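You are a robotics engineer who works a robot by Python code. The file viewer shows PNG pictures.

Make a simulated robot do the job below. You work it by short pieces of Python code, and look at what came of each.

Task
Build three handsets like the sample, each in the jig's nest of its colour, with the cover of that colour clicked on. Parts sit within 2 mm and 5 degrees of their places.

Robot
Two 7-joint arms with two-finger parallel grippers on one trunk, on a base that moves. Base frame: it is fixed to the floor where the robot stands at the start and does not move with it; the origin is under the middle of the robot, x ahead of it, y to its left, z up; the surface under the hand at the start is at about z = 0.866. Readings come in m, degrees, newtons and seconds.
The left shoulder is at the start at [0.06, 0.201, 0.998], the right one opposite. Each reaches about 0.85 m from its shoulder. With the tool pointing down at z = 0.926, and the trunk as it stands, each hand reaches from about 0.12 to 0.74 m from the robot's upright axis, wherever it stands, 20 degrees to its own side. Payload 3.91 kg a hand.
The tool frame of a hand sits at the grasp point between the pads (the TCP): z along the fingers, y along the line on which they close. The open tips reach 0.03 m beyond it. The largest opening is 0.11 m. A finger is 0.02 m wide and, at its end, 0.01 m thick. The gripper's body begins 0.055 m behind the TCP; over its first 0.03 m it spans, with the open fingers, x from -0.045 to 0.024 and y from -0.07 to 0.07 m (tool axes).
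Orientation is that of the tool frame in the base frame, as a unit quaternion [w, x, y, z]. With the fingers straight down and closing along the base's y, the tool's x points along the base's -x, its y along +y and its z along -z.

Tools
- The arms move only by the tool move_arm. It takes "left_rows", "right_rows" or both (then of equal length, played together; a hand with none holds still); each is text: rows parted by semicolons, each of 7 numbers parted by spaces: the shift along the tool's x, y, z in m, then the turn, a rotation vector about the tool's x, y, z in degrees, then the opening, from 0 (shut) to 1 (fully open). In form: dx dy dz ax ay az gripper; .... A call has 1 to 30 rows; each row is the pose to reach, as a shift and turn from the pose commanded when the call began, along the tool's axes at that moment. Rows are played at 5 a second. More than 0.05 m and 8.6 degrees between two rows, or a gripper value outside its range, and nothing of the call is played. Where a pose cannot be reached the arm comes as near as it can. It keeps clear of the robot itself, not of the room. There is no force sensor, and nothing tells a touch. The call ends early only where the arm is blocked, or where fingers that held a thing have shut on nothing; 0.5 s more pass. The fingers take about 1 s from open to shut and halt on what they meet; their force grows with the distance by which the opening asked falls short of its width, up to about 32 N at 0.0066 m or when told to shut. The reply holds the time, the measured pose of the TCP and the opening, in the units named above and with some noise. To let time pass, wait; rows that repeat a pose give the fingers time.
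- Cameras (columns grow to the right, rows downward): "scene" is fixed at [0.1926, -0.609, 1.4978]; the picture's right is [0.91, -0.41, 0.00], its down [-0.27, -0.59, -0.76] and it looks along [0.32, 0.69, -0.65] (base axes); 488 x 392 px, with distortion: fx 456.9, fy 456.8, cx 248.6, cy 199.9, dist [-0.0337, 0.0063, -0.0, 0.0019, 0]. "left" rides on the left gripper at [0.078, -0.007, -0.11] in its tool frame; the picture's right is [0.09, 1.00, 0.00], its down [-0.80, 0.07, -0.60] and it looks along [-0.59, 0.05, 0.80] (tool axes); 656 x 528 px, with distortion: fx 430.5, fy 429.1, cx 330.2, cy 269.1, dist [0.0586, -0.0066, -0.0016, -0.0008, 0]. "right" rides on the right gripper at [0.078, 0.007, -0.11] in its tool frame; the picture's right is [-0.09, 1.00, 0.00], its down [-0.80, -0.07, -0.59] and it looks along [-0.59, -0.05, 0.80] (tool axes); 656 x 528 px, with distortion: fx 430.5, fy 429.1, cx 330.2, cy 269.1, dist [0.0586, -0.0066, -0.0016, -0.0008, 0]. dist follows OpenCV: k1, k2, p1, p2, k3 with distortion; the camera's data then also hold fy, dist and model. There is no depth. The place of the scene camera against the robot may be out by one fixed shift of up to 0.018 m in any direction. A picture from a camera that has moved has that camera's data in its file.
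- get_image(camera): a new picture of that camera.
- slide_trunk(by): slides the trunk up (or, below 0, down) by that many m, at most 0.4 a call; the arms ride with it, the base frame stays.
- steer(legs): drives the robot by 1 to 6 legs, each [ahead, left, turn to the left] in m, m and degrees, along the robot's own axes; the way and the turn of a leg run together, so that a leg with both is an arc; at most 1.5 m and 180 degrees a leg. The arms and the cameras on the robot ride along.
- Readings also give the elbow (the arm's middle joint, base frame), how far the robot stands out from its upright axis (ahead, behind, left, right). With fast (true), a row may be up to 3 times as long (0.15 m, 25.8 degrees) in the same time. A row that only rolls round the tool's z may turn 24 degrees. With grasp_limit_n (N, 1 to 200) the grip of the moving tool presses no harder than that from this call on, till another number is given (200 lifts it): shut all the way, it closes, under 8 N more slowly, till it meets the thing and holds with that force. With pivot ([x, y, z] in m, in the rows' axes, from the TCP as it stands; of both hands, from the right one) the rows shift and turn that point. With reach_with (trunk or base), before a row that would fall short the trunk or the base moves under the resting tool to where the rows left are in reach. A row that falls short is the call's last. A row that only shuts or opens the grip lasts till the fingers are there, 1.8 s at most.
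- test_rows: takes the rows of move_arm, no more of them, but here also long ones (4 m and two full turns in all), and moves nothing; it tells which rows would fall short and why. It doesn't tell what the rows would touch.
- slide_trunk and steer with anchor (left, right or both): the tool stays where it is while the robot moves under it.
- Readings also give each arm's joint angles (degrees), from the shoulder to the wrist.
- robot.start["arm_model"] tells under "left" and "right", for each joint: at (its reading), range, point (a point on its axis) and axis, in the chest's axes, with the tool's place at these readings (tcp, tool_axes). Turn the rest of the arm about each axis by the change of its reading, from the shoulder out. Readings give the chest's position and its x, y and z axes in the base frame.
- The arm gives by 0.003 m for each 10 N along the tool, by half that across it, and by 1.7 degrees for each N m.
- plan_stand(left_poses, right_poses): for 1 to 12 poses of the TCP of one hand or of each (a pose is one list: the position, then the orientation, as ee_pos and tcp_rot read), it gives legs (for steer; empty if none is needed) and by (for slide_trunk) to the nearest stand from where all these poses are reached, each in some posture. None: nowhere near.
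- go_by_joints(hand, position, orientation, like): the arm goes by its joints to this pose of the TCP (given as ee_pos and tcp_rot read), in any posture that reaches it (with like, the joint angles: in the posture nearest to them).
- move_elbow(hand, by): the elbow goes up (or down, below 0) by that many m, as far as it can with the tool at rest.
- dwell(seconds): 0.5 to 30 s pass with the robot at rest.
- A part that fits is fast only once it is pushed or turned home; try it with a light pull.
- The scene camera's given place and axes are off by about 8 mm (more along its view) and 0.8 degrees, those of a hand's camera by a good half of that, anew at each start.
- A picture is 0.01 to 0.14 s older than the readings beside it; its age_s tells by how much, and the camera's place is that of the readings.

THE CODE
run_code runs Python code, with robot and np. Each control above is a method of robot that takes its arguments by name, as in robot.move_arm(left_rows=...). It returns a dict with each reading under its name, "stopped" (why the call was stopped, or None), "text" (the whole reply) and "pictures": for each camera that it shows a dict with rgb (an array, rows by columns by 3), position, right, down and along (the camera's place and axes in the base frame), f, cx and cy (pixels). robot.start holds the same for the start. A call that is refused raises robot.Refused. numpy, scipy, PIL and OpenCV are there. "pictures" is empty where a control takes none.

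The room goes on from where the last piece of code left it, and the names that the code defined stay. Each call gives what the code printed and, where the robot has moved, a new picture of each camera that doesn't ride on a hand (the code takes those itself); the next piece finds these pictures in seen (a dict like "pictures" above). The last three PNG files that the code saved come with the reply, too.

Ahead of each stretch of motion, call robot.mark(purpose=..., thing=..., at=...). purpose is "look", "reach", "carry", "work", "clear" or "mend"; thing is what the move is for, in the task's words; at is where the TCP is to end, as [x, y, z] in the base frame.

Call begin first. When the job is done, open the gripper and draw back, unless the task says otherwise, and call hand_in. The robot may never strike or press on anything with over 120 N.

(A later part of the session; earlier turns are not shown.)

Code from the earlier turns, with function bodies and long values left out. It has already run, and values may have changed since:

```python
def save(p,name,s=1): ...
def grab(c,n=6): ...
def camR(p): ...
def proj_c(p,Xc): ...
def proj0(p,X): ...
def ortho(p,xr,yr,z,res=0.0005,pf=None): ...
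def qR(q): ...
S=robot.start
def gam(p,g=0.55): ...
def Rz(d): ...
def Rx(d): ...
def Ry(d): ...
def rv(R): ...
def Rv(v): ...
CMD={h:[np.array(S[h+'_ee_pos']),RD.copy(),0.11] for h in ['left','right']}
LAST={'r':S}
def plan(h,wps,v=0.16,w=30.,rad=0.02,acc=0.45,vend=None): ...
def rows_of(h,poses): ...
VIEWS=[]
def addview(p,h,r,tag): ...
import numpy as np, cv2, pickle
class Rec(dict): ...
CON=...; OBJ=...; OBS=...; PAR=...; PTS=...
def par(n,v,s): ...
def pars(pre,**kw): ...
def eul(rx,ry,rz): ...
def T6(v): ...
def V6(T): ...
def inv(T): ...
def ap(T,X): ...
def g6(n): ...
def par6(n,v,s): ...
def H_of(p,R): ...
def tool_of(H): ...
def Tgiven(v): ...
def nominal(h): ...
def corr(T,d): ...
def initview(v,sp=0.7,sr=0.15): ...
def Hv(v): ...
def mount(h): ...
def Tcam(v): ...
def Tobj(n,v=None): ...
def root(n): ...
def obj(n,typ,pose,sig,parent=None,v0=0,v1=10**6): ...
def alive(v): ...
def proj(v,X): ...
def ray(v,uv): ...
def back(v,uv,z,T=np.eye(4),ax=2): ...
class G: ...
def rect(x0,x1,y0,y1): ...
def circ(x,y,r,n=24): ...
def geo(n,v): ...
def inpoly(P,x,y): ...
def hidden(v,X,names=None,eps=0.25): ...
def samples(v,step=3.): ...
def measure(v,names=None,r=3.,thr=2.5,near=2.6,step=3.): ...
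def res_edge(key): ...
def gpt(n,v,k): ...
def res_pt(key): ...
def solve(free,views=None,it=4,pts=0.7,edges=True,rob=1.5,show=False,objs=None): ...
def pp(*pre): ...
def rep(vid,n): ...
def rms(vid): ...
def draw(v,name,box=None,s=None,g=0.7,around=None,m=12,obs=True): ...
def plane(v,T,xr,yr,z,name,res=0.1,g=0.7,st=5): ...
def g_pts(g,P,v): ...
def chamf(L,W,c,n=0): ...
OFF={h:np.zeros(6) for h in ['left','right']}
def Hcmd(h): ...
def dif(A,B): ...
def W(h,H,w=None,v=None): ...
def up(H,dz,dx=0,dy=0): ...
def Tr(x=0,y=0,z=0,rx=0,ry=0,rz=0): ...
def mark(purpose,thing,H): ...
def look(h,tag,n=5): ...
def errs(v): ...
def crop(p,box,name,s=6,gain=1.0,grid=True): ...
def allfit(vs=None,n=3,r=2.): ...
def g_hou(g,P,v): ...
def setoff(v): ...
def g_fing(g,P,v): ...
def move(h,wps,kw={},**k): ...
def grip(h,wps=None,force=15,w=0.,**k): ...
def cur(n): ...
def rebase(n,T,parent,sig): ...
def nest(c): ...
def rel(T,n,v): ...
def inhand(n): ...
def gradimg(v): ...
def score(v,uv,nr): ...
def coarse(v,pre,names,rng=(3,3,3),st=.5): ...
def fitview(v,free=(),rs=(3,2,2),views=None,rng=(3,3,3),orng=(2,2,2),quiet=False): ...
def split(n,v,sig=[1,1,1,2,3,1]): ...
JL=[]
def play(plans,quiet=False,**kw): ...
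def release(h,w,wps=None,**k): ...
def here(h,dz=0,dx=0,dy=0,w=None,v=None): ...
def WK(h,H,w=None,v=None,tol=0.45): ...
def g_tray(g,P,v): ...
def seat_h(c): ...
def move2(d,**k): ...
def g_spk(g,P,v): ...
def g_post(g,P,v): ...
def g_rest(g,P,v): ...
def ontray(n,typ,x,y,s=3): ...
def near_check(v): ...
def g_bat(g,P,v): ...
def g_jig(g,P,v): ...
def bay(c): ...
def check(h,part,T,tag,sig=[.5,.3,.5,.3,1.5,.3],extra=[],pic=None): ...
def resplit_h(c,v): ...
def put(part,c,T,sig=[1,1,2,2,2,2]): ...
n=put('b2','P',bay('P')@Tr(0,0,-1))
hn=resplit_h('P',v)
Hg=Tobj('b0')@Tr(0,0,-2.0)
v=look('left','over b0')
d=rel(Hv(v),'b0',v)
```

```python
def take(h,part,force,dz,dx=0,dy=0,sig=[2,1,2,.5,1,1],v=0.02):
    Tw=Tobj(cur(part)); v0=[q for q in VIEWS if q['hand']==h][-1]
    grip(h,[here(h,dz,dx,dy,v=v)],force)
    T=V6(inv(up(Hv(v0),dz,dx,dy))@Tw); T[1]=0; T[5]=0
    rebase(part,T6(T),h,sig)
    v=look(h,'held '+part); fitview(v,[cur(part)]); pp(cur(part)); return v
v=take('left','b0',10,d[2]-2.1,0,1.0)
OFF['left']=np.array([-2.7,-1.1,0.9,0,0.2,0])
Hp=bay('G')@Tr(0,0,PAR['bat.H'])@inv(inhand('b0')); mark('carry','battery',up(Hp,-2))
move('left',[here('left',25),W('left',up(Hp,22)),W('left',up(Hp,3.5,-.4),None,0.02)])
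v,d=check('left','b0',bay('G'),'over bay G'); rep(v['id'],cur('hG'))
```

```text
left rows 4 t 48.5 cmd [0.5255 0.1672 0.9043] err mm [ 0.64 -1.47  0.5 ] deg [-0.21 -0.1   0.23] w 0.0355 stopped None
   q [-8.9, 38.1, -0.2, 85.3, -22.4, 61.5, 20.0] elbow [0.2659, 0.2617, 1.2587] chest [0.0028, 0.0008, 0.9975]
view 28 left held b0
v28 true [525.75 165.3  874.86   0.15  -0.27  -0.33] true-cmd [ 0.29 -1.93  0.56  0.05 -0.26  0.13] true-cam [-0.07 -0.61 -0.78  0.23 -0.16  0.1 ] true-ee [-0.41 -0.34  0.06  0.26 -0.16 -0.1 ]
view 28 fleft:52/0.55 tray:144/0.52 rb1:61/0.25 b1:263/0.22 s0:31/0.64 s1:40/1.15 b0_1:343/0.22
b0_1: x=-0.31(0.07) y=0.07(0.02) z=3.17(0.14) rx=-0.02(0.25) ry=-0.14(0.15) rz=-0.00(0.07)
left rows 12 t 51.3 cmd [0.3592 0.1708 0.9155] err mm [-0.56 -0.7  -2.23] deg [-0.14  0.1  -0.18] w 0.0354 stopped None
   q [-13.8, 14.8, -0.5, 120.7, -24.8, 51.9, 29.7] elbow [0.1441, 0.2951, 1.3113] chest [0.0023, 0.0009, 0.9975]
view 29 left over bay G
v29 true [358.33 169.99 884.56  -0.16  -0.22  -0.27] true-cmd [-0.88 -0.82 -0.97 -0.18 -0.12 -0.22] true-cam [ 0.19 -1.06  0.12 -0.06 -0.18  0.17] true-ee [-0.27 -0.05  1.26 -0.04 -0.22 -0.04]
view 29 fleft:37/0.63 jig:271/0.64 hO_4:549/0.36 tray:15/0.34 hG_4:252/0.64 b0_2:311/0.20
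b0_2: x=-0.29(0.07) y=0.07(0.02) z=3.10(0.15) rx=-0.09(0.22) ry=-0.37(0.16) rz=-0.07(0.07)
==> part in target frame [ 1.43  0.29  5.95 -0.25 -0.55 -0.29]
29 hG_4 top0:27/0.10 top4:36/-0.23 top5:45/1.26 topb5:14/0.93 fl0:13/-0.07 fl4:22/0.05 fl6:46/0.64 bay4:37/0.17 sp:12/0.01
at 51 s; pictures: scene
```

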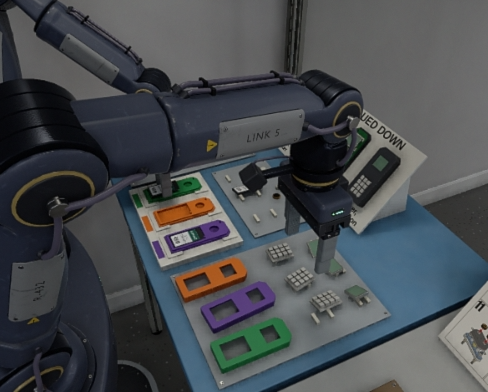

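```python
for dt in (1.0,2.0):
    r=robot.dwell(seconds=dt); print(r['left_ee_pos'],r['left_joint angles']); LAST['r']=r
    v,d=check('left','b0',bay('G'),'over bay G later')
```

```text
[0.3588, 0.1702, 0.9133] [-13.8, 14.9, -0.5, 120.6, -24.8, 52.0, 29.7]
view 30 left over bay G later
v30 true [358.59 170.15 884.44  -0.1   -0.16  -0.27] true-cmd [-0.62 -0.66 -1.1  -0.13 -0.05 -0.22] true-cam [ 0.27 -1.01  0.06 -0.04 -0.17  0.17] true-ee [-0.21  0.01  1.14  0.01 -0.16 -0.04]
view 30 fleft:38/0.48 jig:269/0.59 hO_4:544/0.35 tray:15/0.29 hG_4:262/0.66 b0_3:307/0.20
b0_3: x=-0.28(0.07) y=0.08(0.02) z=3.09(0.15) rx=-0.14(0.21) ry=-0.39(0.16) rz=-0.08(0.07)
==> part in target frame [ 1.69  0.46  5.82 -0.24 -0.5  -0.29]
[0.3588, 0.1702, 0.9133] [-13.8, 14.9, -0.5, 120.5, -24.8, 52.0, 29.7]
view 31 left over bay G later
v31 true [358.63 170.18 884.49  -0.11  -0.16  -0.25] true-cmd [-0.58 -0.63 -1.04 -0.13 -0.06 -0.2 ] true-cam [ 0.29 -1.01  0.   -0.05 -0.17  0.17] true-ee [-0.17  0.04  1.19  0.01 -0.16 -0.02]
view 31 fleft:36/0.49 jig:272/0.62 hO_4:545/0.35 tray:15/0.37 hG_4:263/0.64 b0_4:304/0.19
b0_4: x=-0.28(0.08) y=0.08(0.02) z=3.08(0.15) rx=-0.20(0.22) ry=-0.40(0.16) rz=-0.11(0.08)
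==> part in target frame [ 1.73  0.48  5.87 -0.31 -0.52 -0.3 ]
at 54 s; pictures: scene
```

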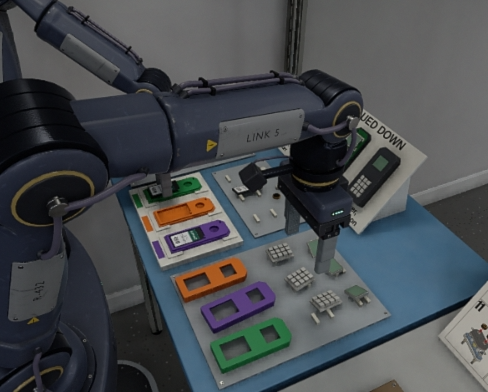

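```python
AM=robot.start['arm_model']
def fk(h,q,chest=np.array([0.0009,-0.0005,0.9974]),axes=np.array([[1,0,-.0013],[0,1,-.0003],[.0013,.0003,1]])):
    m=AM[h]; T=np.eye(4); T[:3,:3]=np.array(axes).T; T[:3,3]=chest; ax=[]; pt=[]
    for i in range(7):
        a=np.array(m['axis'][i]); a/=np.linalg.norm(a); p=np.array(m['point'][i]); ax.append(T[:3,:3]@a); pt.append(ap(T,p))
        E=np.eye(4); E[:3,:3]=Rv(a*(q[i]-m['at'][i])); E[:3,3]=p-E[:3,:3]@p; T=T@E
    H=H_of(ap(T,np.array(m['tcp'])),T[:3,:3]@np.array(m['tool_axes']).T)
    J=np.array([np.r_[np.cross(a,H[:3,3]-p*1e3)*np.pi/180,a] for a,p in zip(ax,pt)]).T
    return H,J
Q={1:[-13.6,4.6,3.0,88.2,-19.5,93.0,16.6],3:[-9.9,-3.6,-0.3,108.6,-20.1,79.4,14.2],5:[-1.2,12.3,-8.3,117.1,-24.1,50.7,8.4],8:[-22.8,25.4,1.9,113.9,-24.9,51.7,41.9]}
for j in JL:
    if j['h']=='left': Q[j['nv']]=j['q']
E=[]
for i,q in Q.items():
    v=VIEWS[i]; H,J=fk('left',q); e=dif(Hv(v),H_of(v['cp'],v['cR'])); E.append(e)
    print(i,'true-fk',np.round(dif(Hv(v),H),1),'q4 %.1f'%q[3],'joint err',np.round(np.linalg.pinv(J)@(e-np.array([-1.9,-1.2,.6,0,0,0])),2))
print(np.mean(E,0),np.std(E,0)); print(np.round(np.corrcoef(np.array(E).T),2)); print(np.round(fk('left',Q[29])[1],2))
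```

```text
1 true-fk [ 1.9 -0.1  0.  -0.   0.1 -0.1] q4 88.2 joint err [ 0.08  0.34 -0.06 -0.28 -0.03 -0.03 -0.13]
3 true-fk [ 1.2  0.3 -0.2 -0.   0.  -0.1] q4 108.6 joint err [ 0.16  0.18 -0.19 -0.05  0.02  0.04 -0.31]
5 true-fk [ 1.4  0.5 -0.4 -0.   0.1 -0. ] q4 117.1 joint err [-0.04  0.2   0.01 -0.05 -0.08  0.04  0.03]
8 true-fk [ 1.2  0.6  0.   0.1  0.  -0. ] q4 113.9 joint err [-0.21 -0.13  0.1  -0.29  0.08  0.42  0.1 ]
9 true-fk [ 1.9  0.5 -0.1 -0.  -0.   0. ] q4 114.1 joint err [ 0.01  0.15  0.12 -0.41  0.32  0.49 -0.13]
10 true-fk [ 1.7  0.3  0.3 -0.1 -0.1 -0.1] q4 113.2 joint err [ 0.21 -0.31 -0.03  0.09  0.24  0.15 -0.59]
11 true-fk [ 1.3  0.4 -0.  -0.1  0.  -0.1] q4 113.8 joint err [-0.1  -0.25 -0.02  0.17 -0.28  0.07  0.11]
12 true-fk [1.4 1.4 0.5 0.1 0.1 0.1] q4 117.0 joint err [-0.11  0.03  0.03 -0.05  0.05  0.46  0.09]
13 true-fk [ 1.6  0.5  0.1 -0.  -0.1  0. ] q4 117.4 joint err [-0.08 -0.21  0.06  0.05  0.09  0.3   0.01]
14 true-fk [ 0.6 -0.  -0.3 -0.1  0.1 -0.1] q4 117.1 joint err [-0.25 -0.05  0.11 -0.23  0.11  0.62  0.18]
15 true-fk [ 1.9  0.9 -1.  -0.1  0.2  0. ] q4 101.7 joint err [ 0.12  0.34  0.04 -0.46  0.19  0.26 -0.29]
16 true-fk [ 0.9  0.8 -1.   0.   0.1 -0.1] q4 102.1 joint err [ 0.02 -0.04  0.04 -0.16  0.01  0.35 -0.3 ]
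17 true-fk [ 1.4  0.1  0.  -0.1  0.1 -0. ] q4 106.5 joint err [-0.15 -0.12  0.04  0.14  0.07 -0.15  0.29]
19 true-fk [ 1.4  0.  -0.1 -0.  -0.  -0. ] q4 107.1 joint err [-0.16 -0.34  0.02  0.31 -0.08 -0.28  0.21]
20 true-fk [ 2.2  0.4 -0.1 -0.1 -0.   0.1] q4 107.1 joint err [ 0.17 -0.16 -0.    0.22  0.04 -0.16 -0.14]
21 true-fk [ 2.3  0.   0.1  0.   0.  -0.1] q4 72.3 joint err [-0.01  0.02  0.08 -0.21  0.09  0.12 -0.04]
23 true-fk [ 1.3 -0.3 -1.   0.   0.2 -0.2] q4 72.4 joint err [ 0.08  0.32  0.1  -0.61  0.19  0.42 -0.16]
24 true-fk [ 1.9  0.5  0.1 -0.  -0.  -0. ] q4 109.9 joint err [ 0.18  0.01 -0.01  0.08  0.11 -0.21 -0.08]
25 true-fk [ 2.1  0.5 -0.4  0.  -0.  -0. ] q4 110.2 joint err [ 0.09 -0.08  0.01  0.06  0.11 -0.07 -0.01]
26 true-fk [ 1.4  0.6 -0.4 -0.   0.  -0.1] q4 110.0 joint err [ 0.1  -0.15  0.07 -0.02  0.21  0.07 -0.06]
27 true-fk [ 2.2  0.3 -0.9  0.1 -0.1 -0. ] q4 85.0 joint err [-0.18 -0.05  0.   -0.02 -0.01  0.07  0.21]
28 true-fk [ 1.9  0.2 -0.8  0.3 -0.1  0. ] q4 85.3 joint err [-0.12  0.21 -0.05 -0.3  -0.09 -0.13  0.21]
29 true-fk [ 1.6  0.4 -0.2 -0.  -0.1  0. ] q4 120.7 joint err [ 0.27  0.18 -0.06  0.04  0.   -0.49 -0.45]
[-1.8714 -1.3695  0.9651 -0.044   0.0565 -0.0071] [0.9531 0.7298 0.9316 0.1127 0.1653 0.1084]
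[[ 1.   -0.1  -0.38 -0.05 -0.17  0.06]
 [-0.1   1.   -0.59 -0.15  0.15 -0.39]
 [-0.38 -0.59  1.    0.19 -0.12  0.13]
 [-0.05 -0.15  0.19  1.    0.33 -0.1 ]
 [-0.17  0.15 -0.12  0.33  1.   -0.11]
 [ 0.06 -0.39  0.13 -0.1  -0.11  1.  ]]
[[-0.17 -1.98  0.04 -7.53 -1.61 -3.55  0.  ]
 [ 4.87 -1.26 -5.31  0.48 -2.8   2.05 -0.  ]
 [-1.78 -4.86  1.56 -3.9   0.   -0.01  0.  ]
 [ 0.    0.24 -0.25  0.23 -0.68  0.5  -0.  ]
 [ 0.34  0.91 -0.27  0.91  0.39  0.87  0.  ]
 [ 0.94 -0.33 -0.93 -0.33  0.62 -0.    1.  ]]
at 54 s; pictures: none, as the robot has not moved
```

```python
FKO={'left':np.array([1.6,0.4,-0.25,0,0.02,-0.05]),'right':np.zeros(6)}
def look(h,tag,n=5):
    v=addview(grab(h,n),h,LAST['r'],tag); initview(v)
    if h!='scene':
        par('v%d.dw'%v['id'],0,.15); v['q']=np.array(LAST['r'][h+'_joint angles'])
        Hf=corr(fk(h,v['q'])[0],FKO[h]); d=dif(Hf,v['H0'])
        if np.abs(d[:3]).max()<3.5: par6('v%d'%v['id'],d*.72,[.4]*3+[.08]*3)
        else: print('fk differs',d)
    print('view',v['id'],h,tag); return v
print('right fk',dif(Hv(VIEWS[2]),fk('right',S['right_joint angles'])[0]),dif(Hv(VIEWS[18]),fk('right',LAST['r']['right_joint angles'])[0]))
for k in list(OBS):
    if k[0] in (29,30): del OBS[k]
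v=VIEWS[31]; hn=resplit_h('G',v); fitview(v,[hn,cur('b0')],rng=None,orng=None); pp(hn); d=rel(bay('G'),'b0',v); print(d)
def nudge(h,dx=0,dy=0,dz=0,rot=(0,0,0),v=0.006,about=None):
    """shift of the finger tips in mm and a turn about them"""
    H=Hcmd(h); H2=corr(H,np.r_[dx,dy,dz,rot]); p,R=tool_of(H2); return (p,R,None,v)
move('left',[nudge('left',-d[0],-d[1],-.1,(0,.3,-d[5])),nudge('left',-d[0],-d[1],-(d[2]-3.1-.8),(0,.3,-d[5]))])
v,d=check('left','b0',bay('G'),'in bay G'); rep(v['id'],cur('hG'))
```

```text
right fk [ 2.2876  0.7727 -0.3996 -0.032   0.1136 -0.1394] [ 1.8685 -0.18   -0.5723  0.0441  0.0595 -0.1215]
v31 true [358.76 170.14 884.5   -0.08  -0.11  -0.32] true-cmd [-0.45 -0.67 -1.03 -0.11 -0.01 -0.26] true-cam [ 0.41 -1.04  0.01 -0.03 -0.11  0.11] true-ee [-0.04  0.    1.2   0.03 -0.11 -0.09]
view 31 fleft:37/0.47 jig:272/0.36 hO_4:542/0.36 tray:13/0.20 b0_4:305/0.20 hG_5:277/0.47
hG_5: x=0.52(0.04) y=79.48(0.04) z=8.27(0.03) rx=-0.01(0.05) ry=-0.02(0.05) rz=-0.07(0.06)
[ 1.5844  0.4808  5.8853 -0.2717 -0.4913 -0.2821]
left rows 4 t 55.2 cmd [0.3577 0.1703 0.9135] err mm [-2.23 -0.92  1.25] deg [-0.02 -0.2   0.11] w 0.0354 stopped None
   q [-14.1, 14.6, -0.5, 121.0, -24.8, 52.0, 30.4] elbow [0.1408, 0.2941, 1.311] chest [0.0015, 0.0003, 0.9982]
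view 32 left in bay G
v32 true [356.33 169.38 884.51  -0.07  -0.07   0.17] true-cmd [-1.3  -0.95  0.97 -0.09 -0.27 -0.06] true-cam [ 0.21 -0.28 -0.53  0.04 -0.11  0.15] true-ee [ 0.83 -0.02 -0.29 -0.07 -0.07 -0.18]
view 32 fleft:39/0.53 jig:267/0.35 hO_4:529/0.38 tray:14/0.15 hG_5:220/0.37 b0_5:264/0.17
b0_5: x=-0.26(0.07) y=0.09(0.02) z=3.04(0.15) rx=-0.10(0.22) ry=-0.40(0.15) rz=-0.04(0.08)
==> part in target frame [-0.83 -0.28  5.87 -0.16 -0.44  0.25]
32 hG_5 top0:27/-0.12 top4:35/-0.39 top5:37/0.43 topb5:31/0.62 fl0:12/-0.06 fl4:20/0.06 fl6:46/0.10 sp:12/-0.22
at 55 s; pictures: scene
```

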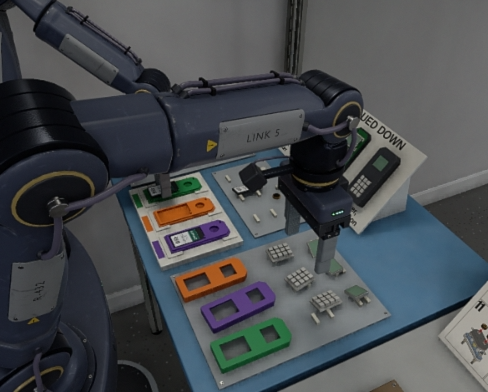

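```python
FKO['right']=np.array([2.0,0.3,-0.45,0,0.08,-0.12])
move('left',[nudge('left',.75,.25,-.2)])
v,d=check('left','b0',bay('G'),'in bay G'); rep(v['id'],cur('hG'))
print(LAST['r']['right_joint angles'],LAST['r']['trunk travel left (down, up)'])
vr=look('right','right check'); fitview(vr); errs(VIEWS[18])
```

```text
left rows 1 t 55.9 cmd [0.3585 0.1706 0.9133] err mm [ 0.32 -1.07  1.75] deg [-0.02 -0.08  0.11] w 0.0354 stopped None
   q [-14.0, 14.7, -0.5, 120.8, -24.7, 52.1, 30.3] elbow [0.1408, 0.2941, 1.311] chest [0.0015, 0.0003, 0.9982]
view 33 left in bay G
v33 true [357.19 169.49 884.84  -0.06  -0.02   0.18] true-cmd [-1.19 -1.09  1.5  -0.08 -0.22 -0.05] true-cam [ 0.31  0.04 -0.59 -0.02 -0.07 -0.  ] true-ee [-1.55 -0.01 -0.26 -0.06 -0.14 -0.16]
view 33 fleft:41/0.58 jig:266/0.39 hO_4:542/0.40 tray:17/0.25 hG_5:275/0.50 b0_6:307/0.21
b0_6: x=-0.29(0.07) y=0.07(0.02) z=3.08(0.15) rx=-0.12(0.21) ry=-0.38(0.15) rz=-0.08(0.07)
==> part in target frame [ 0.01 -0.19  6.24 -0.17 -0.38  0.22]
33 hG_5 top0:34/0.03 top4:37/-0.29 top5:40/0.76 topb5:32/0.68 fl0:13/-0.01 fl4:22/0.04 fl6:46/0.17 bay3:1/1.09 bay4:36/-0.33 sp:14/-0.29
[-16.0, 18.8, -9.1, 84.0, -17.4, 80.4, 10.5] [-0.442, 0.148]
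view 34 right right check
v34 true [ 469.21 -226.82 1020.16   -0.17    0.03    0.1 ] true-cmd [-0.79 -1.82  0.16 -0.17  0.03  0.1 ] true-cam [-0.59 -0.51 -0.19 -0.11  0.06 -0.08] true-ee [-0.59  0.14 -0.54 -0.05  0.03 -0.02]
view 34 fright:96/0.19 tray:323/0.09
v18 true [ 469.18 -227.62 1020.69   -0.16    0.03    0.07] true-cmd [-0.82 -2.62  0.69 -0.16  0.03  0.07] true-cam [-0.43 -1.15  0.17 -0.09  0.1  -0.06] true-ee [-0.02  0.64 -0.11 -0.04  0.03  0.07]
at 56 s; pictures: scene
```

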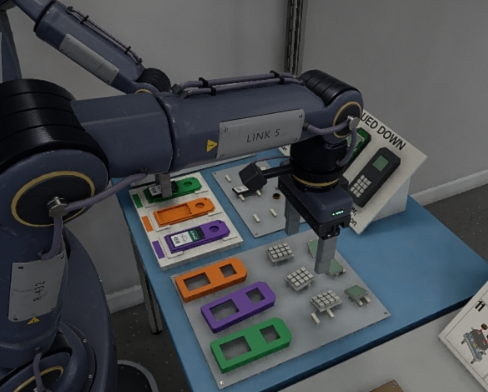

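```python
for k in list(OBS):
    if k[0] in (31,32,34): del OBS[k]
def step(h,dx=0,dy=0,dz=0,rot=(0,0,0),n=1,w=None,**kw):
    H=Hcmd(h); d=np.r_[dx,dy,dz,rot]; pl=[tool_of(corr(H,d*(i+1)/n))+(CMD[h][2],) for i in range(n)]
    if w is not None: pl.append(pl[-1][:2]+(w/1e3,))
    return play({h:pl},**kw)
step('left',0,.15,-2.5)
v,d=check('left','b0',bay('G'),'in bay G'); rep(v['id'],cur('hG'))
```

```text
left rows 1 t 56.4 cmd [0.3585 0.1707 0.9108] err mm [-0.78 -0.22  2.05] deg [-0.02 -0.08  0.11] w 0.0354 stopped None
   q [-13.9, 14.9, -0.6, 120.8, -24.8, 51.8, 30.3] elbow [0.1435, 0.2935, 1.3138] chest [0.0013, 0.0003, 0.9983]
view 35 left in bay G
v35 true [357.36 170.11 883.21  -0.04   0.     0.17] true-cmd [-1.02 -0.62  2.36 -0.07 -0.19 -0.06] true-cam [-0.67  1.36 -0.15 -0.02 -0.03  0.16] true-ee [-0.28 -0.39  0.31 -0.04 -0.11 -0.17]
view 35 fleft:35/0.44 jig:271/0.35 hO_4:546/0.38 tray:16/0.24 hG_5:260/0.45 b0_7:310/0.21
b0_7: x=-0.30(0.07) y=0.06(0.02) z=3.10(0.15) rx=-0.16(0.22) ry=-0.36(0.16) rz=-0.10(0.08)
==> part in target frame [ 0.17  0.42  4.62 -0.2  -0.32  0.2 ]
35 hG_5 top0:23/-0.25 top4:36/-0.16 top5:44/0.66 topb5:30/0.70 fl0:9/-0.21 fl4:22/0.05 fl6:47/0.16 bay4:36/-0.35 sp:12/-0.25 pin2:1/-0.13
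at 56 s; pictures: scene
```

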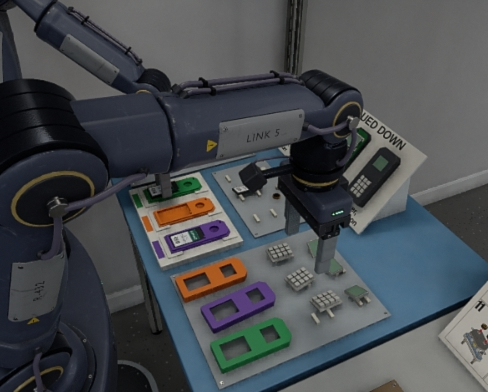

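```python
mark('clear','battery',Hcmd('left'))
release('left',42)
n=put('b0','G',bay('G')@Tr(0,0,-.7))
v=look('left','released b0'); hn=resplit_h('G',v); fitview(v,[n,hn],orng=(1,1,1)); pp(hn); print('part in bay frame',rel(bay('G'),'b0',v)); draw(v,'a.png',(240,40,420,310),obs=False)
for k in list(PTS):
    if k[1][0]=='s' and k[1]!='scr' and k[0]!=0: del PTS[k]
allfit([VIEWS[i] for i in (22,23,27,28)],n=2)
pp('b1','bat','spk','s0','s1','s2','rb1','rbat','rest','jig','traym')
draw(VIEWS[27],'b.png',around=['s1'],m=12); draw(VIEWS[22],'c.png',around=['s2','po2'],m=12)
```

```text
left rows 1 t 57.1 cmd [0.3585 0.1707 0.9108] err mm [-0.28 -0.42  1.95] deg [ 0.09  0.03 -0.  ] w 0.0421 stopped None
   q [-14.0, 15.1, -0.6, 120.7, -24.9, 51.9, 30.4] elbow [0.1438, 0.2947, 1.3136] chest [0.0012, 0.0005, 0.9983]
view 36 left released b0
v36 true [357.83 169.92 883.19   0.07   0.01   0.25] true-cmd [-0.55 -0.8   2.34  0.05 -0.18  0.02] true-cam [ 0.56  0.4  -0.14  0.02 -0.11  0.03] true-ee [-0.25 -0.44  0.39 -0.04 -0.22  0.02]
view 36 fleft:69/0.62 jig:272/0.39 hO_4:503/0.40 tray:18/0.29 b0_8:165/0.14 hG_6:304/0.24
hG_6: x=0.63(0.04) y=79.46(0.04) z=8.26(0.03) rx=-0.00(0.05) ry=0.01(0.05) rz=-0.02(0.05)
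part in bay frame [ 0.1923 -0.0106 -0.8912 -0.4856 -0.2146 -0.074 ]
b1: x=533.01(0.19) y=111.21(0.14) z=874.78(0.24) rx=-17.57(0.10) ry=0.05(0.09) rz=-1.22(0.06)
bat: L=31.83(0.04) W=17.77(0.02) c=6.94(0.04) H=4.53(0.06) l0=-29.09(0.04) l1=6.01(0.03) l2=21.22(0.05) lw=15.13(0.02) lz=0.75(0.04)
spk: r=8.82(0.07) H=4.31(0.12) m=6.89(0.05) mz=0.11(0.07)
s0: x=587.36(1.15) y=174.77(0.22) z=868.15(1.35) rx=-0.01(0.10) ry=-0.00(0.10) rz=0.00(0.00)
s1: x=581.38(0.71) y=64.75(0.54) z=869.57(0.84) rx=0.00(0.10) ry=-0.01(0.10) rz=0.00(0.00)
s2: x=593.18(0.53) y=25.41(0.24) z=875.42(0.60) rx=-42.05(1.19) ry=-19.06(2.28) rz=0.00(0.00)
rb1: x=150.08(0.11) y=0.10(0.22) z=-9.17(0.06) rx=0.00(0.00) ry=0.00(0.00) rz=0.00(0.00)
rbat: d=20.02(0.02) a=2.93(0.01) b=11.05(0.21)
rest: h=7.71(0.09)
jig: x=378.17(0.15) y=90.11(0.12) z=873.69(0.22) rx=-0.00(0.02) ry=-0.01(0.02) rz=-0.07(0.03)
traym: z=-9.17(0.06) t=2.35(0.17) lx0=-80.73(0.39) lx1=234.53(0.27) ly0=144.88(0.10) ly1=384.28(0.27) mx0=105.01(1.00) mx1=244.42(0.22) my0=-119.68(0.10) my1=119.72(0.10) rx0=-80.82(2.00) rx1=234.47(0.28) ry0=-384.25(0.33) ry1=-145.61(0.10)
at 57 s; pictures: scene, a.png, b.png, c.png
```

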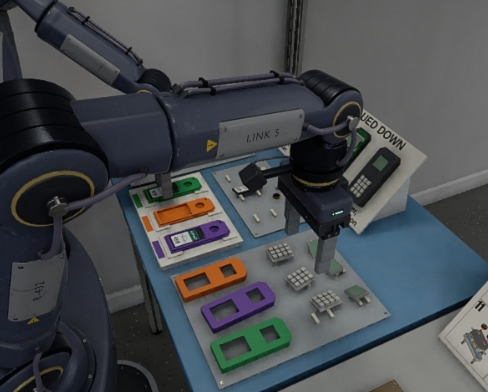

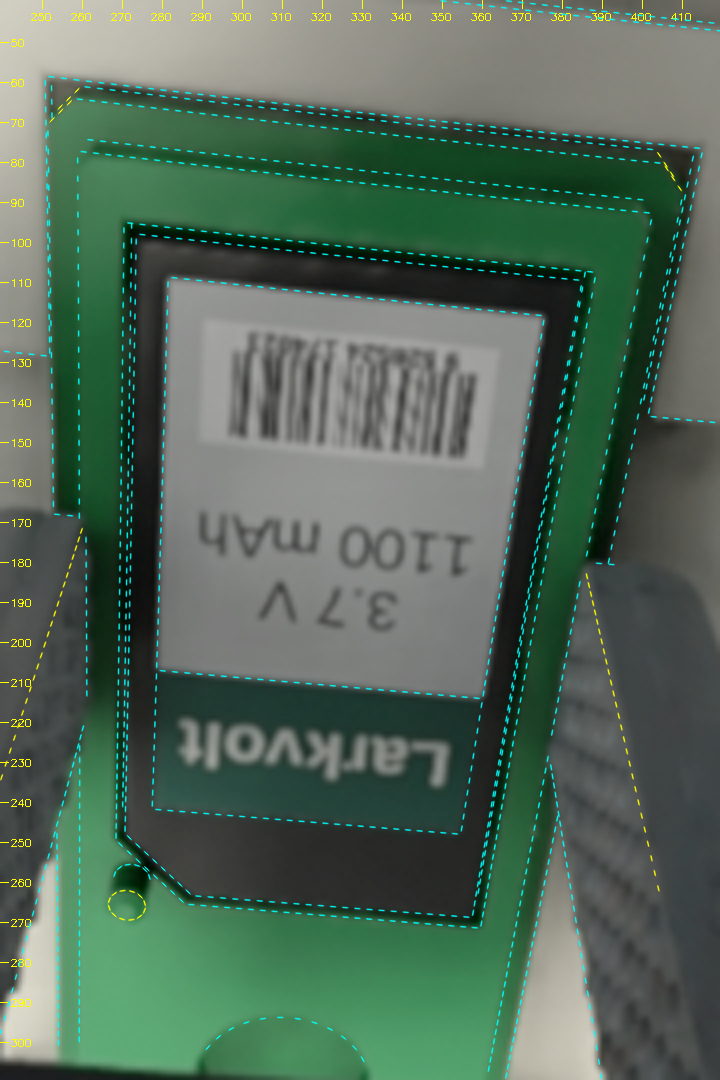

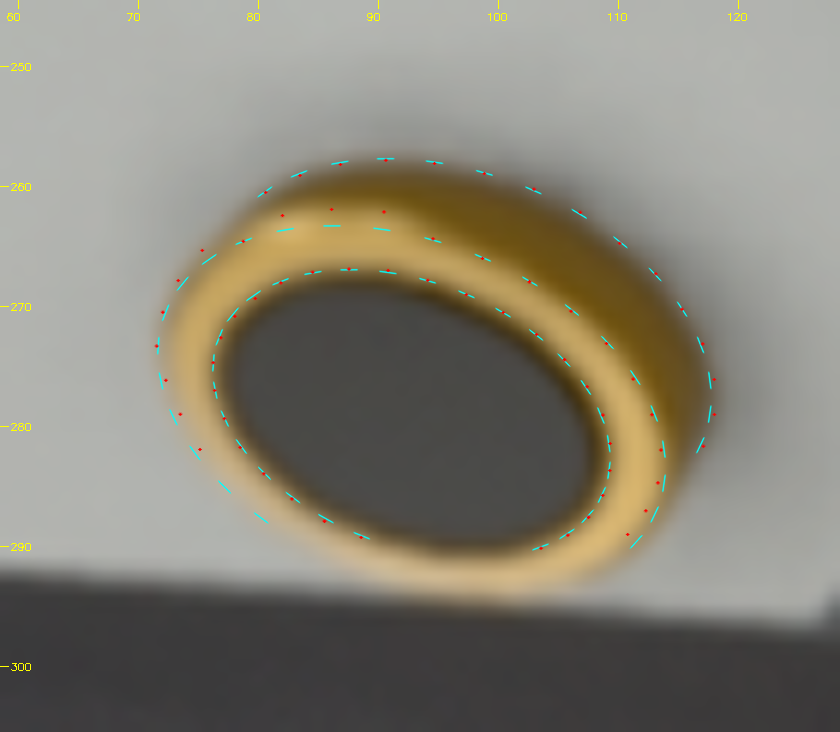

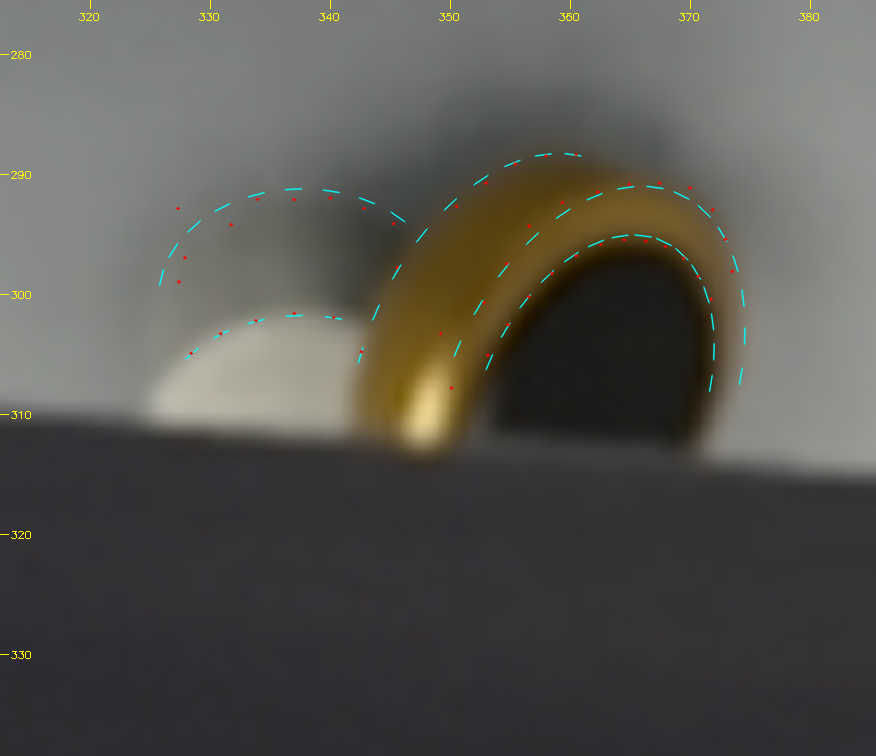

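```python
for i in (13,14,20): print(i,'tip over jig',V6(inv(Tobj('jig'))@Hv(VIEWS[i]))[[2,3,4]])
for i in (25,26,35,36): print(i,'tip over housing',V6(inv(nest('O'))@Hv(VIEWS[i]))[[2,3,4]])
TIP=1.2
def handpts(w):
    P=[]
    for s in(-1,1):
        for x in np.linspace(-10,10,9):
            for y in np.linspace(0,10.5,5): P.append((x,s*(w/2+y),-TIP))
            for z in(1,3,6,10,15): P+= [(x,s*w/2,z),(x,s*(w/2+11),z)]
            for z in(20,40): P+= [(x,s*(w/2+18),z)]
    for x in(-24,10,45):
        for y in np.linspace(-75,75,7): P.append((x,y,85))
    for x in(-100,-55):
        for y in(-25,25): P.append((x,y,120))
    return np.array(P,float)
def sd2(P,xy):
    P=np.asarray(P,float); d=np.full(len(xy),1e9)
    for i in range(len(P)):
        a=P[i-1]; e=P[i]-a; t=np.clip((xy-a)@e/(e@e+1e-12),0,1); d=np.minimum(d,np.linalg.norm(xy-a-t[:,None]*e,axis=1))
    return np.where(inpoly(P,xy[:,0],xy[:,1]),-d,d)
def sdist(n,X):
    x=ap(inv(Tobj(n)),X); d=np.full(len(X),1e9)
    for P,holes,z0,z1 in geo(n,None).pr:
        Pa=np.asarray(P)
        if (x[:,:2].min(0)>Pa.max(0)+15).any() or (x[:,:2].max(0)<Pa.min(0)-15).any(): continue
        a=sd2(P,x[:,:2])
        for Hh in holes: a=np.maximum(a,-sd2(Hh,x[:,:2]))
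        b=np.maximum(z0-x[:,2],x[:,2]-z1); d=np.minimum(d,np.where((a>0)|(b>0),np.hypot(np.maximum(a,0),np.maximum(b,0)),np.maximum(a,b)))
    return d
def world(): return [n for n,o in OBJ.items() if o['v1']>=len(VIEWS) and root(n) is None and o['type']!='scrm']
def gaps(H,w,lim=8,skip=()):
    X=ap(H,handpts(w)); X=X[X[:,2]<915]
    if not len(X): return {}
    o={n:round(float(sdist(n,X).min()),1) for n in world() if n not in skip}; return {k:a for k,a in o.items() if a<lim}
def pathgaps(h,wps,lim=8,**k):
    o={}; pl=plan(h,wps,**k)
    for i,(p,R,g) in enumerate(pl):
        for n,a in gaps(corr(H_of(p,R),OFF[h]),g*1e3,lim).items():
            if a<o.get(n,(99,))[0]: o[n]=(a,i)
    return len(pl),o
def reach(h,Hs):
    return robot.test_rows(**{h+'_rows':rows_of(h,[tool_of(H)+(0.05,) for H in Hs])})['text']
def align(n,yaw):
    """orientation with its z along n, turned from upright by the shortest way, at that yaw"""
    n=np.array(n)/np.linalg.norm(n); ax=np.cross([0,0,1],n); s=np.linalg.norm(ax)
    return (Rv(ax/s*np.degrees(np.arctan2(s,n[2]))) if s>1e-9 else np.eye(3))@Rz(yaw)
for yaw in(-90,90):
    Hg=Tobj('b1')@Tr(0,0,-2,0,0,yaw); print(yaw,gaps(Hg,73),reach('left',[up(Hcmd('left'),25),Hg@Tr(0,0,25),Hg,up(Hg,25),bay('O')@Tr(0,0,20,0,0,yaw),bay('O')@Tr(0,0,1,0,0,yaw)]))
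Ts=Tobj('s2'); nn=Ts[:3,2]; az=np.degrees(np.arctan2(nn[1],nn[0])); print(nn,az)
for yaw in(az,az-180):
    Hg=Ts.copy(); Hg[:3,:3]=align(nn,yaw); Hg=Hg@Tr(0,0,-1.5); print(yaw,gaps(Hg,26),reach('left',[up(Hcmd('left'),25),Hg@Tr(0,0,25),Hg]))
```

```text
13 tip over jig [ 1.4762 -0.9627  0.2052]
14 tip over jig [ 1.376  -0.8626  0.2938]
20 tip over jig [ 1.557  -0.2531  0.1919]
25 tip over housing [ 1.7317 -0.1479  0.3765]
26 tip over housing [ 1.8216 -0.1634  0.4185]
35 tip over housing [ 1.5596 -0.0279  0.0463]
36 tip over housing [1.5221 0.0687 0.0801]
-90 {'tray': 4.1, 'b1': 4.7} every row is in reach
90 {'tray': 4.1, 'b1': 4.7} every row is in reach
[-0.2425  0.6698  0.7019] 109.90075389466821
109.90075389466821 {'tray': 1.8, 's2': 4.2} every row is in reach
-70.09924610533179 {'tray': 1.8, 's2': 4.2} every row is in reach
at 57 s; pictures: scene
```

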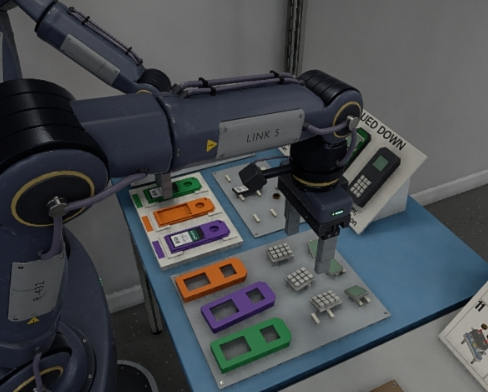

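```python
TIP=1.5
MEAN={'left':np.array([-1.7,-1.25,0.7,-.05,0.03,0]),'right':np.array([-.5,-1.2,0.3,0,0,0])}
def far(h): OFF[h]=MEAN[h].copy()
far('left')
Hg=Tobj('b1')@Tr(0,0,-2,0,0,-90); mark('reach','battery',Hg)
wps=[here('left',20),W('left',Hg@Tr(0,0,30),73),W('left',Hg@Tr(0,0,5),None,0.04)]
print(pathgaps('left',wps,w=40))
move('left',wps,w=40)
v=look('left','over b1'); fitview(v,[],rng=(5,5,4)); d=rel(Hv(v),'b1',v); print('part in hand frame',d); draw(v,'a.png',obs=True)
```

```text
(17, {'hG_6': (7.3, 0), 'b1': (4.9, 16)})
left rows 17 t 60.9 cmd [0.5349 0.1224 0.9055] err mm [-0.54  1.4   1.66] deg [0.19 0.04 0.06] w 0.0723 stopped None
   q [6.8, 40.7, 20.6, 83.4, -18.5, 59.8, -72.4] elbow [0.2806, 0.3129, 1.2283] chest [0.0026, -0.0014, 0.9974]
view 37 left over b1
v37 true [534.16 114.4  878.34  -0.3  -17.25 -91.29] true-cmd [-0.58  1.03  1.4   0.27  0.25 -0.16] true-cam [ 0.36  1.56  0.71  0.04  0.17 -0.1 ] true-ee [-0.03 -0.47 -0.23  0.08  0.21 -0.22]
view 37 fleft:83/0.36 jig:225/1.27 hO_4:152/0.26 tray:144/0.86 po0:52/1.22 rb0:127/0.56 rb1:11/0.57 rb2:8/1.76 b1:351/0.51 s0:37/1.77 s1:34/0.51
part in hand frame [ 2.0102 -1.0483 -4.3586 -0.3173 -0.2685 90.0845]
at 61 s; pictures: scene, a.png
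```

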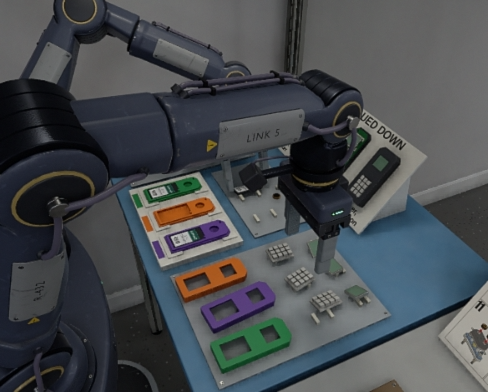

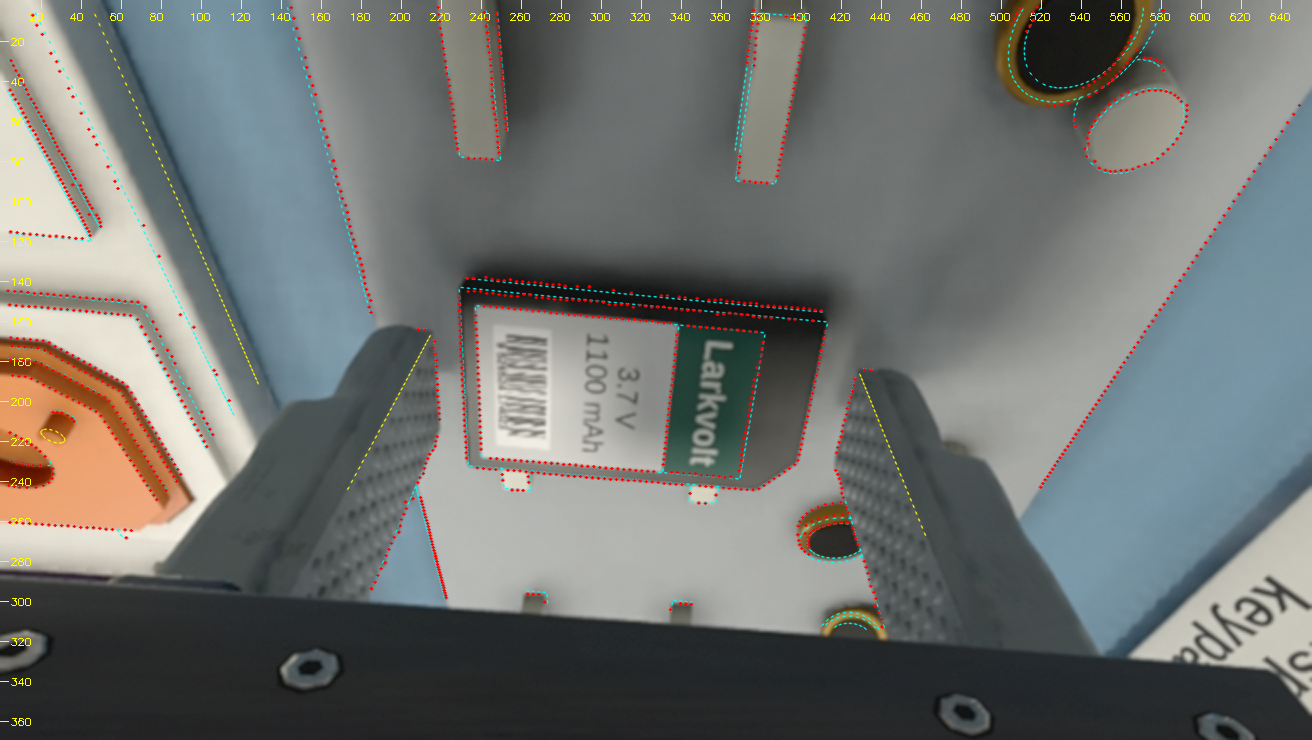

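```python
v=VIEWS[37]
par('spk.seat',5.1,.5)
for n in['s0','s1']: CON[n]=lambda n=n:(PAR[n+'.z']-PAR['jig.z']-PAR['traym.z']-PAR['spk.seat'])/.05
for k in list(PTS):
    if k[1] in('s0','s1','s2'): del PTS[k]
allfit([v],n=1,r=3.5); allfit([VIEWS[i] for i in(22,27,37)],n=2)
pp('mleft','b1','bat','spk','s0','s1','s2','rest','jigm','traym','hou'); errs(v); rms(37)
d=rel(Hv(v),'b1',v); print(d)
def take(h,part,force,dl,sig=[2,1,2,.5,1,1],n=2,rot=(0,0,0),snap=True):
    """dl: shift in the hand's frame"""
    Tw=Tobj(cur(part)); v0=[q for q in VIEWS if q['hand']==h][-1]; dw=Hv(v0)[:3,:3]@np.array(dl)
    step(h,*dw,rot=rot,n=n,w=0,grasp_limit_n=force)
    T=V6(inv(corr(Hv(v0),np.r_[dw,rot]))@Tw); T[1]=0
    if snap: T[5]=np.round(T[5]/90)*90
    rebase(part,T6(T),h,sig)
    v=look(h,'held '+part); fitview(v,[cur(part)]); pp(cur(part)); return v
v=take('left','b1',10,(d[0],d[1],d[2]-2.0))
```

```text
mleft: x=5.85(0.12) y=3.98(0.06) z=0.20(0.18) rx=-0.25(0.02) ry=0.07(0.03) rz=0.24(0.02)
b1: x=532.74(0.16) y=111.11(0.13) z=875.29(0.21) rx=-17.62(0.08) ry=0.01(0.07) rz=-1.21(0.05)
bat: L=31.84(0.03) W=17.80(0.02) c=6.93(0.04) H=4.56(0.06) l0=-29.09(0.03) l1=6.04(0.03) l2=21.24(0.04) lw=15.14(0.01) lz=0.71(0.03)
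spk: r=8.87(0.04) H=4.10(0.10) m=6.96(0.03) mz=0.26(0.06) seat=5.09(0.16)
s0: x=585.74(0.20) y=174.33(0.16) z=869.91(0.25) rx=-0.01(0.10) ry=0.00(0.10) rz=0.00(0.00)
s1: x=581.28(0.21) y=64.52(0.19) z=869.86(0.25) rx=0.00(0.10) ry=-0.01(0.10) rz=0.00(0.00)
s2: x=594.22(0.22) y=25.29(0.21) z=874.33(0.26) rx=-41.76(1.18) ry=-16.81(2.12) rz=0.00(0.00)
rest: h=7.95(0.07)
jigm: p=79.91(0.05) a=39.84(0.03) b=19.87(0.01) s0=-86.05(4.00) s1=-74.48(0.05) sb=24.87(0.02) L=62.50(0.04) W=25.66(0.02) t=7.17(0.02) c=9.00(0.10) e=41.13(0.03) h=3.18(0.03) x0=-88.95(4.96) x1=77.23(0.08) y=124.46(0.08) ox=0.03(0.02) tx=8.22(0.04) dz=-0.14(0.04)
traym: z=-9.06(0.06) t=2.34(0.16) lx0=-80.78(0.39) lx1=234.58(0.26) ly0=144.93(0.09) ly1=384.38(0.25) mx0=105.41(0.09) mx1=244.52(0.17) my0=-119.72(0.10) my1=119.78(0.09) rx0=-80.82(2.00) rx1=234.54(0.26) ry0=-384.26(0.32) ry1=-145.65(0.10)
hou: L=59.03(0.04) W=22.16(0.01) c=7.87(0.08) fx=2.94(0.02) fy=2.80(0.01) fc=9.01(0.08) hb=3.89(0.02) H=8.21(0.03) x0=-54.53(0.04) x1=10.67(0.03) b=18.62(0.01) bc=7.09(0.02) bd=5.75(0.02) sx=34.03(0.04) sr=9.54(0.01) sd=5.68(0.04) px1=52.16(0.10) py1=12.18(0.10) px2=8.12(0.06) py2=-16.98(0.05) ph=4.00(2.00) pr=1.80(0.04)
v37 true [533.87 113.96 878.52  -0.08 -17.25 -91.27] true-cmd [-0.87  0.59  1.58  0.27  0.04 -0.08] true-cam [ 0.07  1.12  0.89  0.04 -0.04 -0.02] true-ee [-0.32 -0.91 -0.04  0.08  0.   -0.14]
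view 37 fleft:80/0.33 jig:211/0.49 hO_4:152/0.23 tray:149/0.10 po0:56/0.31 rb0:149/0.26 rb1:11/0.38 rb2:8/1.95 b1:351/0.42 s0:88/0.38 s1:34/0.38 s2:9/0.09
[ 1.7909 -1.0617 -3.9383 -0.3735 -0.0836 90.0624]
left rows 3 t 62.8 cmd [0.5338 0.119  0.9004] err mm [-0.79 -1.45  1.89] deg [ 0.11 -0.04  0.07] w 0.0635 stopped None
   q [6.6, 41.1, 20.5, 84.0, -18.6, 58.9, -72.0] elbow [0.2847, 0.3132, 1.2288] chest [0.0027, -0.0014, 0.9974]
view 38 left held b1
v38 true [532.56 110.11 874.07  -0.09 -17.34 -91.26] true-cmd [-1.02  0.19  2.27  0.18  0.06 -0.07] true-cam [ 0.71  0.73  0.17  0.09 -0.01  0.03] true-ee [-0.26  1.59  0.39  0.07  0.09 -0.14]
view 38 fleft:46/0.29 jig:223/0.44 hO_4:152/0.22 tray:149/0.12 po0:56/0.32 rb0:150/0.27 po1:2/2.01 rb1:12/0.33 rb2:6/2.05 s0:84/0.47 s1:20/0.34 b1_1:341/0.33
b1_1: x=-0.86(0.08) y=-0.01(0.03) z=1.75(0.15) rx=-0.69(0.19) ry=-0.59(0.22) rz=90.07(0.14)
at 63 s; pictures: scene
```

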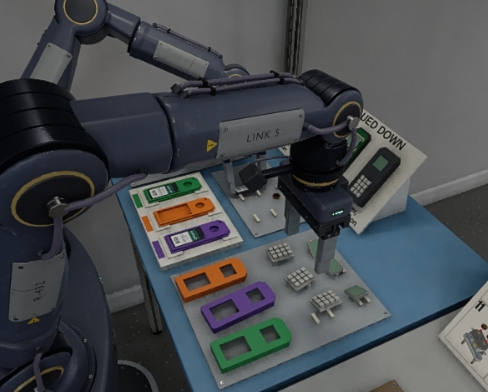

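```python
OFF['left']=np.array([-1.5,-0.5,1.0,0,0.03,-.03])
Hp=bay('O')@Tr(0,0,5.1)@inv(inhand('b1')); mark('carry','battery',up(Hp,-2))
wps=[here('left',25,dy=4),W('left',up(Hp,22)),W('left',up(Hp,2.8,-.4,.4),None,0.03)]
print(pathgaps('left',wps)); move('left',wps)
v,d=check('left','b1',bay('O'),'over bay O',pic='a.png'); rep(v['id'],cur('hO'))
```

```text
(12, {})
left rows 12 t 65.7 cmd [0.3572 0.0893 0.9172] err mm [-2.42 -1.13 -0.93] deg [-0.22  0.02  0.11] w 0.0634 stopped None
   q [-12.4, 23.0, 17.6, 116.8, -29.8, 56.3, -40.5] elbow [0.1893, 0.2825, 1.2998] chest [0.0022, -0.0016, 0.9974]
view 39 left over bay O
v39 true [355.23  88.42 887.58  -0.39   0.62 -89.99] true-cmd [-1.71 -1.33  0.34 -0.17 -0.16  0.12] true-cam [-0.11 -0.01  0.68 -0.01 -0.23  0.05] true-ee [ 0.72 -0.08  1.27  0.05 -0.18  0.01]
view 39 fleft:48/0.38 jig:447/0.39 hO_4:526/0.44 tray:85/0.26 rb2:5/2.68 hP_6:162/0.43 hG_6:203/0.50 b1_2:364/0.30
b1_2: x=-0.94(0.07) y=0.00(0.03) z=1.90(0.13) rx=-0.49(0.16) ry=-0.50(0.22) rz=90.06(0.12)
==> part in target frame [-0.61 -0.34  7.39  0.04 -0.11  0.14]
39 hO_4 top1:1/-1.10 top3:9/0.34 top4:101/0.35 top5:7/-0.02 topb4:101/0.28 fl4:106/-0.44 fl6:14/-0.47 flb4:78/0.11 bay2:2/-0.43 bay3:61/0.05 bayb4:1/-0.23 sp:29/-0.35 spb:10/-0.33 pin1:6/0.23
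at 66 s; pictures: scene, a.png
```

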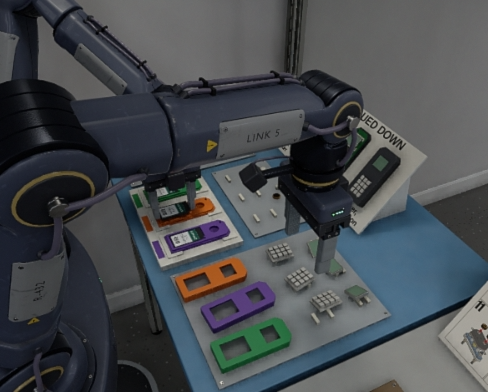

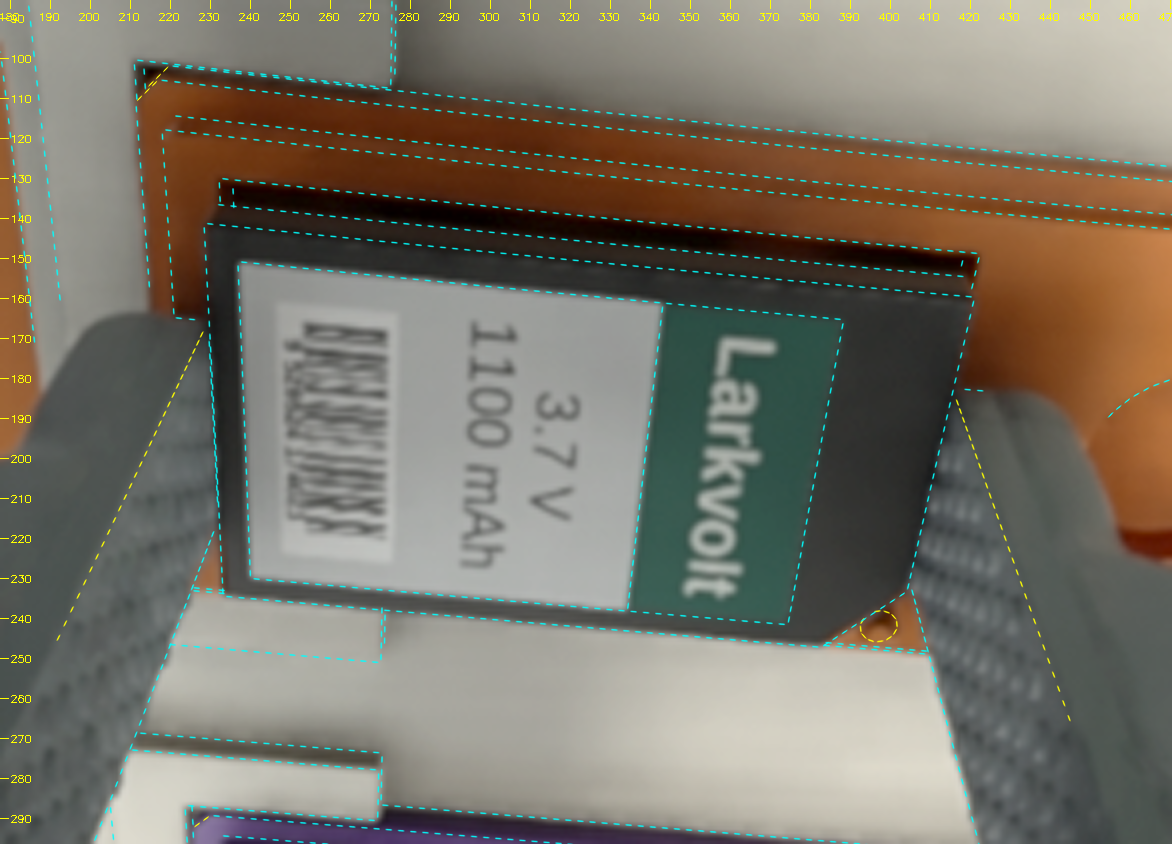

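```python
def down(h,dx,dy,dz,dz1,rot=(0,0,0)):
    """two rows: first the sideways correction with dz1, then the rest of the way down"""
    H=Hcmd(h); return play({h:[tool_of(corr(H,np.r_[dx,dy,z,rot]))+(CMD[h][2],) for z in(dz1,dz)]})
down('left',-d[0],-d[1],-(d[2]-1.9-1.3),-1.5)
v,d=check('left','b1',bay('O'),'in bay O'); rep(v['id'],cur('hO')); print('tip over housing',V6(inv(nest('O'))@Hv(v))[2])
```

```text
left rows 2 t 66.5 cmd [0.3578 0.0897 0.913 ] err mm [-1.33 -0.87  1.36] deg [-0.22  0.02 -0.05] w 0.0634 stopped None
   q [-12.4, 23.4, 17.4, 117.0, -30.1, 55.7, -40.4] elbow [0.1912, 0.2815, 1.2984] chest [0.0022, -0.0016, 0.9974]
view 40 left in bay O
v40 true [355.76  88.64 884.39  -0.38   0.6  -90.03] true-cmd [-1.78 -1.45  1.35 -0.18 -0.17  0.09] true-cam [-0.67  0.68  0.07 -0.08 -0.24  0.09] true-ee [-0.44 -0.46 -0.01  0.04 -0.19  0.14]
view 40 fleft:49/0.25 jig:455/0.38 hO_4:459/0.51 tray:84/0.36 rb2:4/2.88 hP_6:101/0.29 hG_6:214/0.58 b1_3:318/0.24
b1_3: x=-0.87(0.07) y=0.00(0.03) z=1.86(0.13) rx=-0.38(0.16) ry=-0.45(0.22) rz=89.98(0.12)
==> part in target frame [-0.07 -0.19  4.16  0.13 -0.07  0.03]
40 hO_4 top3:9/0.38 top4:93/0.40 top5:3/0.19 topb4:102/0.30 fl4:105/-0.41 fl6:13/-0.49 flb4:79/0.15 bay2:1/-0.56 bay3:9/0.07 bay4:1/-1.09 sp:29/-0.34 spb:9/-0.34 pin1:6/0.25
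tip over housing 2.3188098143888283
at 66 s; pictures: scene
```

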